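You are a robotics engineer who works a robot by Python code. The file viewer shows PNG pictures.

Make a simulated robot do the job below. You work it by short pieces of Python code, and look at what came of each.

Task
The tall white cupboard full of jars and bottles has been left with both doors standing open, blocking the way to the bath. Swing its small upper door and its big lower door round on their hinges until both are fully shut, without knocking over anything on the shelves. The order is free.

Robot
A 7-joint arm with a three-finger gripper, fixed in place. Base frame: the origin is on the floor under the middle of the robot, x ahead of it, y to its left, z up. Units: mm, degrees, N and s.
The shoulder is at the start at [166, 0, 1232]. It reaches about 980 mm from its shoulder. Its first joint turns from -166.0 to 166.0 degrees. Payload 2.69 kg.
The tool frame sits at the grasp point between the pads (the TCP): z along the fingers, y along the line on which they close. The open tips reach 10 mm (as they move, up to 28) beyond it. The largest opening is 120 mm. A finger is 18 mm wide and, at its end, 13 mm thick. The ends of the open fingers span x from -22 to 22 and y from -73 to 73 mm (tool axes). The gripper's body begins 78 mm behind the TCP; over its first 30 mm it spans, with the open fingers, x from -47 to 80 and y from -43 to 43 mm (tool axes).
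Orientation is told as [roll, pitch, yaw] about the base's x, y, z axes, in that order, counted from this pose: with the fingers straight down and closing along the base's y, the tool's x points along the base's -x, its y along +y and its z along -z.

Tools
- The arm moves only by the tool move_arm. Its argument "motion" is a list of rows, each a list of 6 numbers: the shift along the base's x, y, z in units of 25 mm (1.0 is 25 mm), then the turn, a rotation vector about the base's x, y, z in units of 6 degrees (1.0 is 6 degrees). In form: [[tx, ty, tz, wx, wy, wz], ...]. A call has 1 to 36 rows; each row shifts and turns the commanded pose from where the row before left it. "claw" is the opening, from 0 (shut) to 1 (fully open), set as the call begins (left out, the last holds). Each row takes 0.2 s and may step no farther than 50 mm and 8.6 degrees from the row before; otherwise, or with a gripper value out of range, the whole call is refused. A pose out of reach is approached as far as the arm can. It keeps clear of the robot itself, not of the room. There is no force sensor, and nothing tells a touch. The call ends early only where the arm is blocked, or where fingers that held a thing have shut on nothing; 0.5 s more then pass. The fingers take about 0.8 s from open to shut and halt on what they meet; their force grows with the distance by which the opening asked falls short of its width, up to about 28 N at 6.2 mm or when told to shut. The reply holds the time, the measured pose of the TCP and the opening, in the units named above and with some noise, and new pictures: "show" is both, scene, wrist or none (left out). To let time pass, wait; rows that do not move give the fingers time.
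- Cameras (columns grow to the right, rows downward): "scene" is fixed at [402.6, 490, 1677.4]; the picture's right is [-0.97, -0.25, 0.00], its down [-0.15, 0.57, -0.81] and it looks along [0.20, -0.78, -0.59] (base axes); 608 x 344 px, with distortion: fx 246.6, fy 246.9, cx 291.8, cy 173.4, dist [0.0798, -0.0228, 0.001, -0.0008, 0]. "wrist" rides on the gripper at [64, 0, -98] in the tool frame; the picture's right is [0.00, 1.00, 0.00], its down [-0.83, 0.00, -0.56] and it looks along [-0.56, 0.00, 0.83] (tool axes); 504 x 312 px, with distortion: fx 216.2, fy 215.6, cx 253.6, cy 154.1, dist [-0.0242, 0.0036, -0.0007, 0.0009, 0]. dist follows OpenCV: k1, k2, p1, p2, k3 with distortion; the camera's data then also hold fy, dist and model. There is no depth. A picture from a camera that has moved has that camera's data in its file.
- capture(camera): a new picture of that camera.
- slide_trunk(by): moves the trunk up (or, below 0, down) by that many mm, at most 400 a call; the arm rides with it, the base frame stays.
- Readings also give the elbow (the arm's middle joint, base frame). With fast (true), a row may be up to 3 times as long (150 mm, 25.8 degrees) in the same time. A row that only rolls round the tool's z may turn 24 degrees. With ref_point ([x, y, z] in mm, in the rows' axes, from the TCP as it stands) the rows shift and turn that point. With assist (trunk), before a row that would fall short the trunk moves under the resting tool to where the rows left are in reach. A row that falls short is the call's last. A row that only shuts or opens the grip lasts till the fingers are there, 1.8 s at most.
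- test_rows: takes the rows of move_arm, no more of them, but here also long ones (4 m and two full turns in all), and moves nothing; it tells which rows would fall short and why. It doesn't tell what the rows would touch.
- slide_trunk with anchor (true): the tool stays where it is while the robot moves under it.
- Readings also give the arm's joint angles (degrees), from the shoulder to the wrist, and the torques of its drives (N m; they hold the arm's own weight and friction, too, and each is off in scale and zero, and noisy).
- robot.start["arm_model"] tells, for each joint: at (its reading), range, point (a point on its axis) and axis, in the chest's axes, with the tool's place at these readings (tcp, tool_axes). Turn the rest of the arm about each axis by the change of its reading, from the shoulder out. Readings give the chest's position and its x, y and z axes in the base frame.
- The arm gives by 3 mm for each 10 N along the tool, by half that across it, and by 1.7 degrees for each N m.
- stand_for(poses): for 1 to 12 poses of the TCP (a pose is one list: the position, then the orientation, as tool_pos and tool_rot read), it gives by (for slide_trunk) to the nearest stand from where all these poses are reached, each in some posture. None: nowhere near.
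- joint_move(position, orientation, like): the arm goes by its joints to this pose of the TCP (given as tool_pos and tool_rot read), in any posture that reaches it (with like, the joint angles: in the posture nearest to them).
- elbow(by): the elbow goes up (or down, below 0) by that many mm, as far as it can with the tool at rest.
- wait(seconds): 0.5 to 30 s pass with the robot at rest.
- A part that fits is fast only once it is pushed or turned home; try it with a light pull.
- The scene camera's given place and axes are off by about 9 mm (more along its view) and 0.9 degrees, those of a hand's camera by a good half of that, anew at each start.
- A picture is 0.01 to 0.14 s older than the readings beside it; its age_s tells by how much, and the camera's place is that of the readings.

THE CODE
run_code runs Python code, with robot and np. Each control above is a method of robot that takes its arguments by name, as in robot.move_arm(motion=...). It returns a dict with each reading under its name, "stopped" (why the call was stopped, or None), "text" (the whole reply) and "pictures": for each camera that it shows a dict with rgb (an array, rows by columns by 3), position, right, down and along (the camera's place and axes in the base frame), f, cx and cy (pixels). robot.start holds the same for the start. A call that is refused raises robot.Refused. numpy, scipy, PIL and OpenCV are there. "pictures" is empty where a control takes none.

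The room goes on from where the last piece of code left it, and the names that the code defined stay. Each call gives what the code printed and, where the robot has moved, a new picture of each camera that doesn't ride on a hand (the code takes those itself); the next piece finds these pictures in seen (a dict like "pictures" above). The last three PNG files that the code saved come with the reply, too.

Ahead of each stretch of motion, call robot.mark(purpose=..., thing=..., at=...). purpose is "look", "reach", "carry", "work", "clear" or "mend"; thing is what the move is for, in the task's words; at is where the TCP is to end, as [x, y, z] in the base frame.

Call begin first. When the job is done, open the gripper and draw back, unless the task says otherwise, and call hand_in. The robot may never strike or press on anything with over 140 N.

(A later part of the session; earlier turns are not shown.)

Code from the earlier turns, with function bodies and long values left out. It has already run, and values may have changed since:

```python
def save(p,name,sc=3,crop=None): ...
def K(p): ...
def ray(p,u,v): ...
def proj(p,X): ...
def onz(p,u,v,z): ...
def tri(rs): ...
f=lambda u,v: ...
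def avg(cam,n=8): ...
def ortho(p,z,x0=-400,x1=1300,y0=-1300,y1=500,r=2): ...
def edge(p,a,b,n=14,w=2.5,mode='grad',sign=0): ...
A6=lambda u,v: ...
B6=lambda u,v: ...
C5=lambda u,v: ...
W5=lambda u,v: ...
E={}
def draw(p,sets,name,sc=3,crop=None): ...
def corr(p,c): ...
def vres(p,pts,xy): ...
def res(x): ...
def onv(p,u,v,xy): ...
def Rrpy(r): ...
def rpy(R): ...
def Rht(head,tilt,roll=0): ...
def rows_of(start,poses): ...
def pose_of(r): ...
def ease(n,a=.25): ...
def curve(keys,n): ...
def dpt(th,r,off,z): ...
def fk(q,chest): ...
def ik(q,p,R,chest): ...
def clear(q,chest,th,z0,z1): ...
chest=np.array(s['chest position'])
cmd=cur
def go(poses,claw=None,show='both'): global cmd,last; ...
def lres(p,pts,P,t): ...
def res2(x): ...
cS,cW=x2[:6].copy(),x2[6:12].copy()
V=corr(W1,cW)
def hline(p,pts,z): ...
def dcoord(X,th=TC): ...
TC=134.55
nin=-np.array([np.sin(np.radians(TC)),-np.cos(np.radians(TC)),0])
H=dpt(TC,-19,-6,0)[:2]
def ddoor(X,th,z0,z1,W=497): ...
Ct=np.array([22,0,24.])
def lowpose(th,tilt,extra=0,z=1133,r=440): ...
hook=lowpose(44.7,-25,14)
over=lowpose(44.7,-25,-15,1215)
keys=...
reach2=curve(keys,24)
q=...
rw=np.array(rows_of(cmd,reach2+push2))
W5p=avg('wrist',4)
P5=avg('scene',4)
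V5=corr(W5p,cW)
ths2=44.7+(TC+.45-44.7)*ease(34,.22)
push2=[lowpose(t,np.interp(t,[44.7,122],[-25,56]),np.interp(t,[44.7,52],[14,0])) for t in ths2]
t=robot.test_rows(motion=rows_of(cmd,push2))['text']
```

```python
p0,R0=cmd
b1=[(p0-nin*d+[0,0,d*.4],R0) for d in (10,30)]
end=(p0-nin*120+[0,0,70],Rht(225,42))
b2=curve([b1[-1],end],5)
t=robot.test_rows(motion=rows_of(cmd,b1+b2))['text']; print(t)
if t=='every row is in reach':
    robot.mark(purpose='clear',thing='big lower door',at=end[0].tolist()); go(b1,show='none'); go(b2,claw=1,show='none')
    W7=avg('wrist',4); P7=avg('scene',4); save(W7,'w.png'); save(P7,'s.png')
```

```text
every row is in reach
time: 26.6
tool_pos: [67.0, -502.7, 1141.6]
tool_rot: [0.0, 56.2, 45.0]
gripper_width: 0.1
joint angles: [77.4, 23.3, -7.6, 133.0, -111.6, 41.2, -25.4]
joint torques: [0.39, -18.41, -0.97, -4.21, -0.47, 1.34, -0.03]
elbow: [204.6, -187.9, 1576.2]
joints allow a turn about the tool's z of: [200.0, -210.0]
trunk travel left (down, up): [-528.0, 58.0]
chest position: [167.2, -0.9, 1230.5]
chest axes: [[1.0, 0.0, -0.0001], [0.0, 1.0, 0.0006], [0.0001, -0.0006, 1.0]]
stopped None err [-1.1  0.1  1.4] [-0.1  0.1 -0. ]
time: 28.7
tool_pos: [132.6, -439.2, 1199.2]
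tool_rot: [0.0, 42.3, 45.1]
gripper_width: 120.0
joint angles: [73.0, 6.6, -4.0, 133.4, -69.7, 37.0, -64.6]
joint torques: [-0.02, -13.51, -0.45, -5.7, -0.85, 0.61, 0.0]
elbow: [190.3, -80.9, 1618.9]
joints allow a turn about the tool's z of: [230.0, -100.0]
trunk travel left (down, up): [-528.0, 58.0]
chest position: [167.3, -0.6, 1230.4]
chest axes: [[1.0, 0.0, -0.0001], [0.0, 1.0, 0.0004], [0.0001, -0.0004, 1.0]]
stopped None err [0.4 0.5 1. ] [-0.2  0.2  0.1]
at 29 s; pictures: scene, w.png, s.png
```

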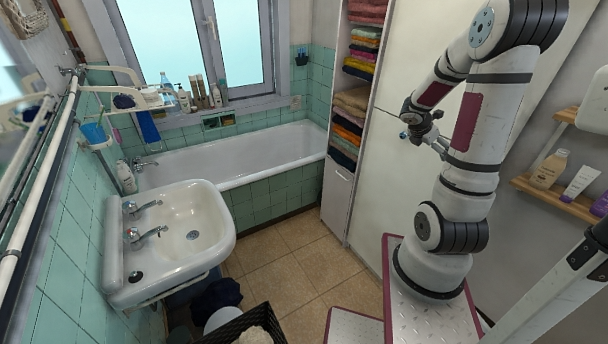

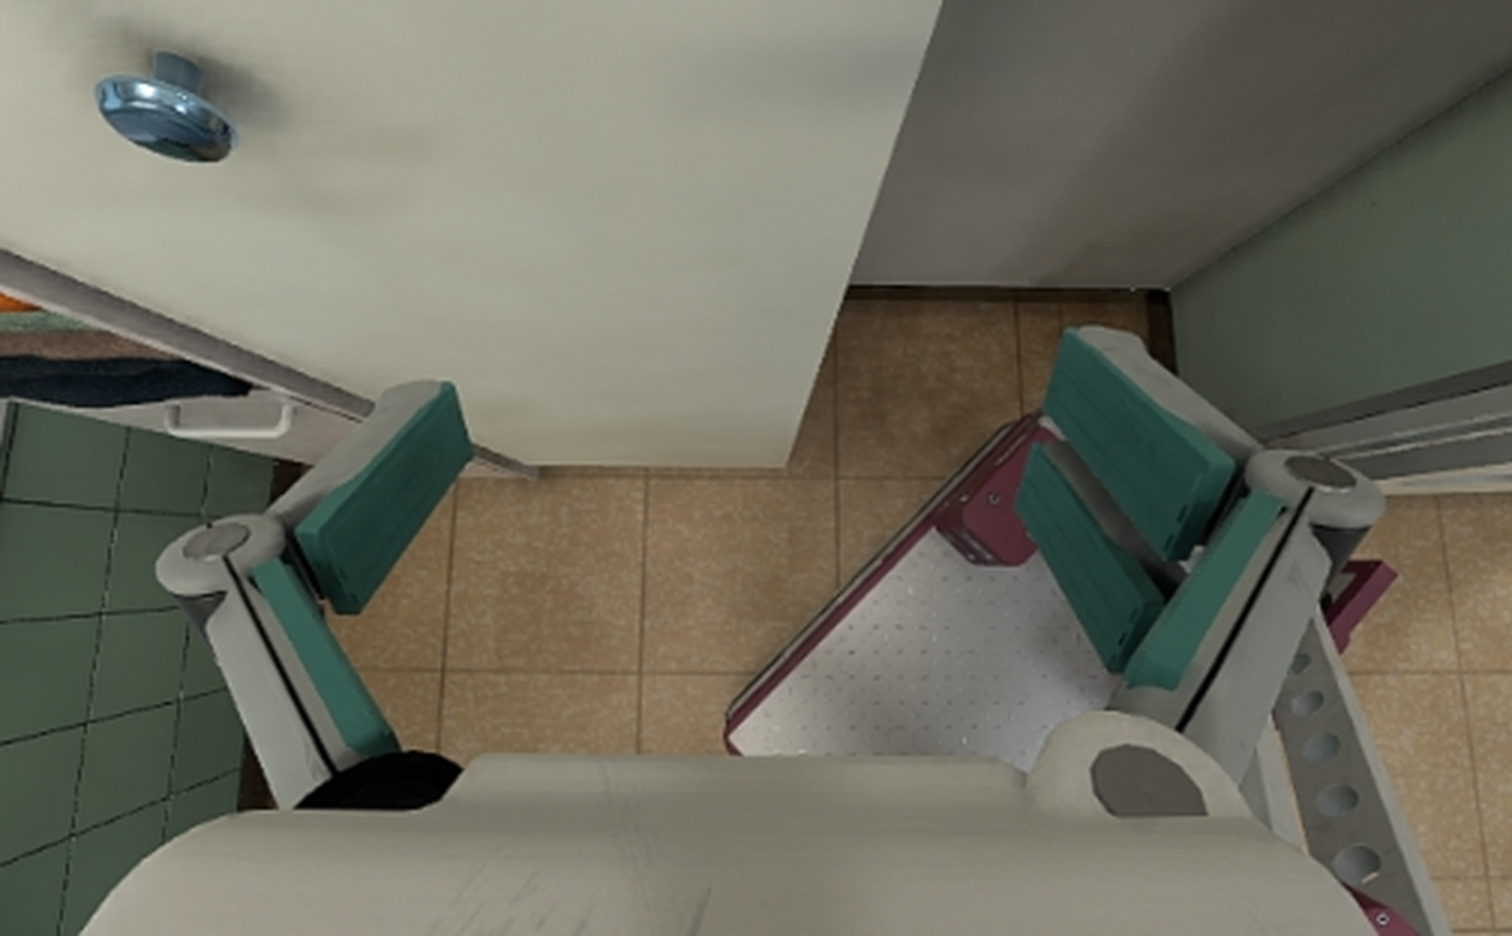

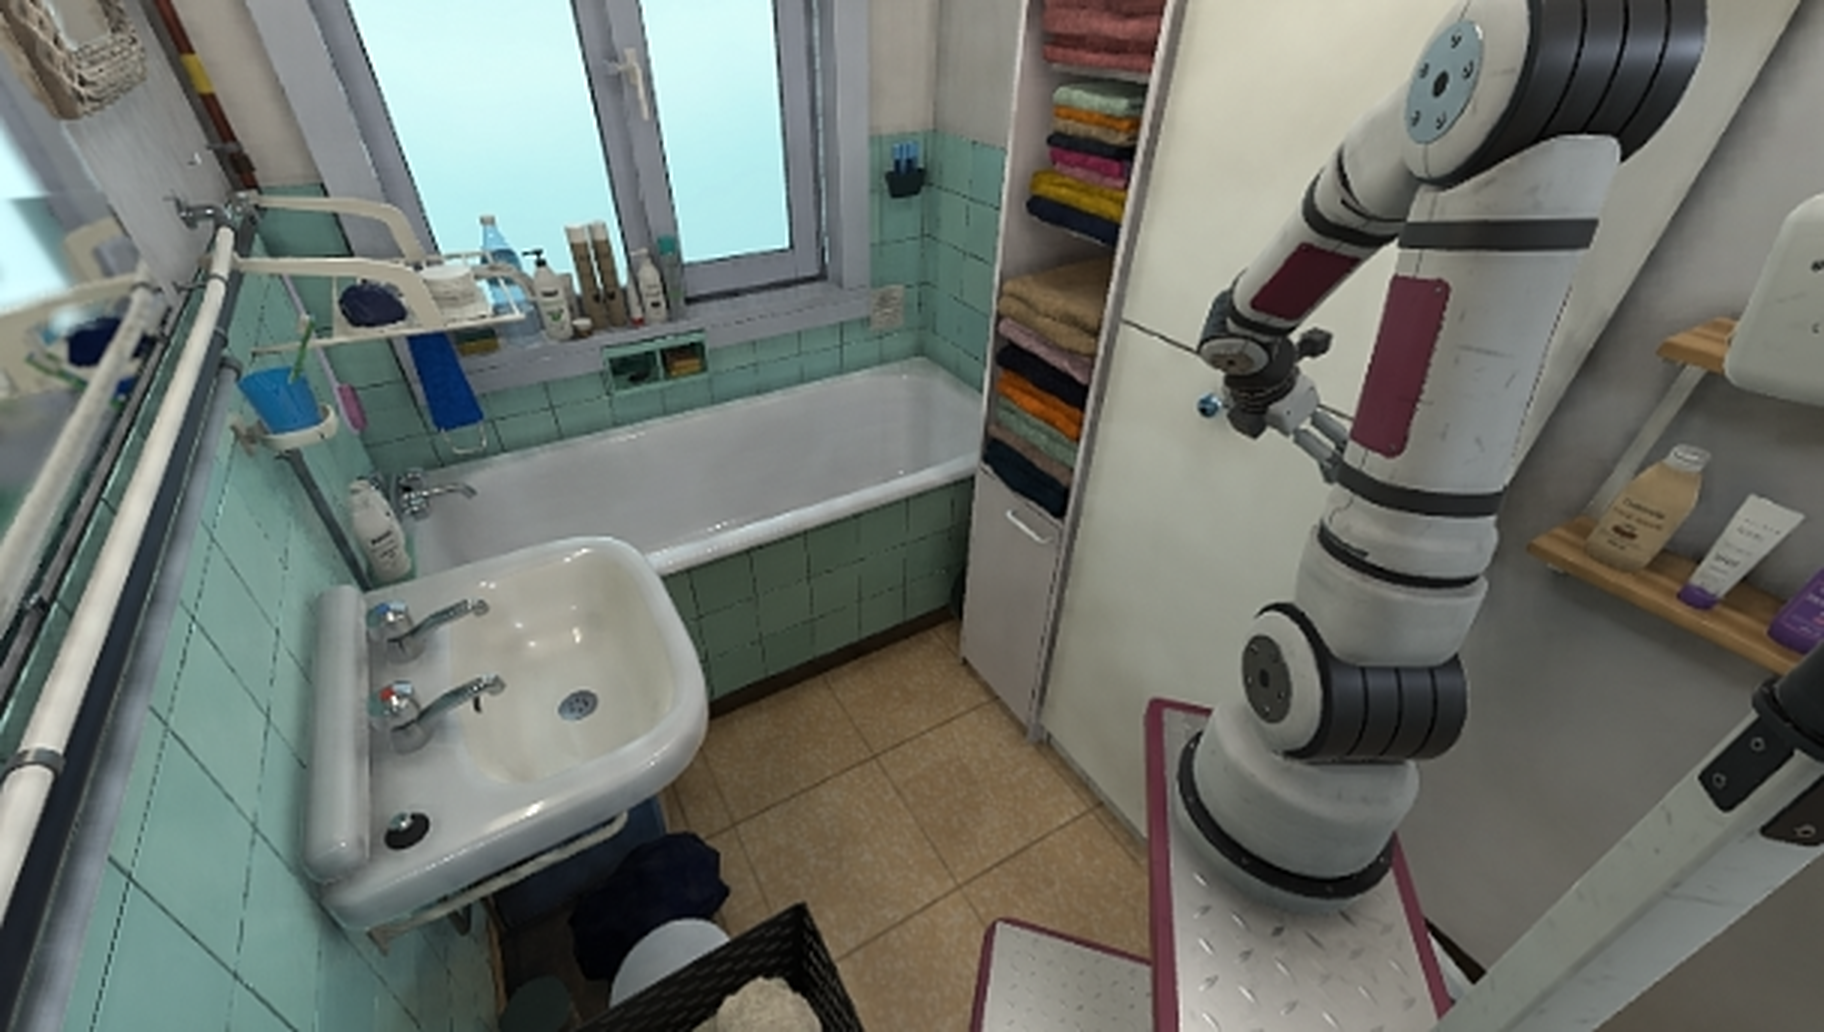

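Request:
hand_in()

```text
Handed in.
```

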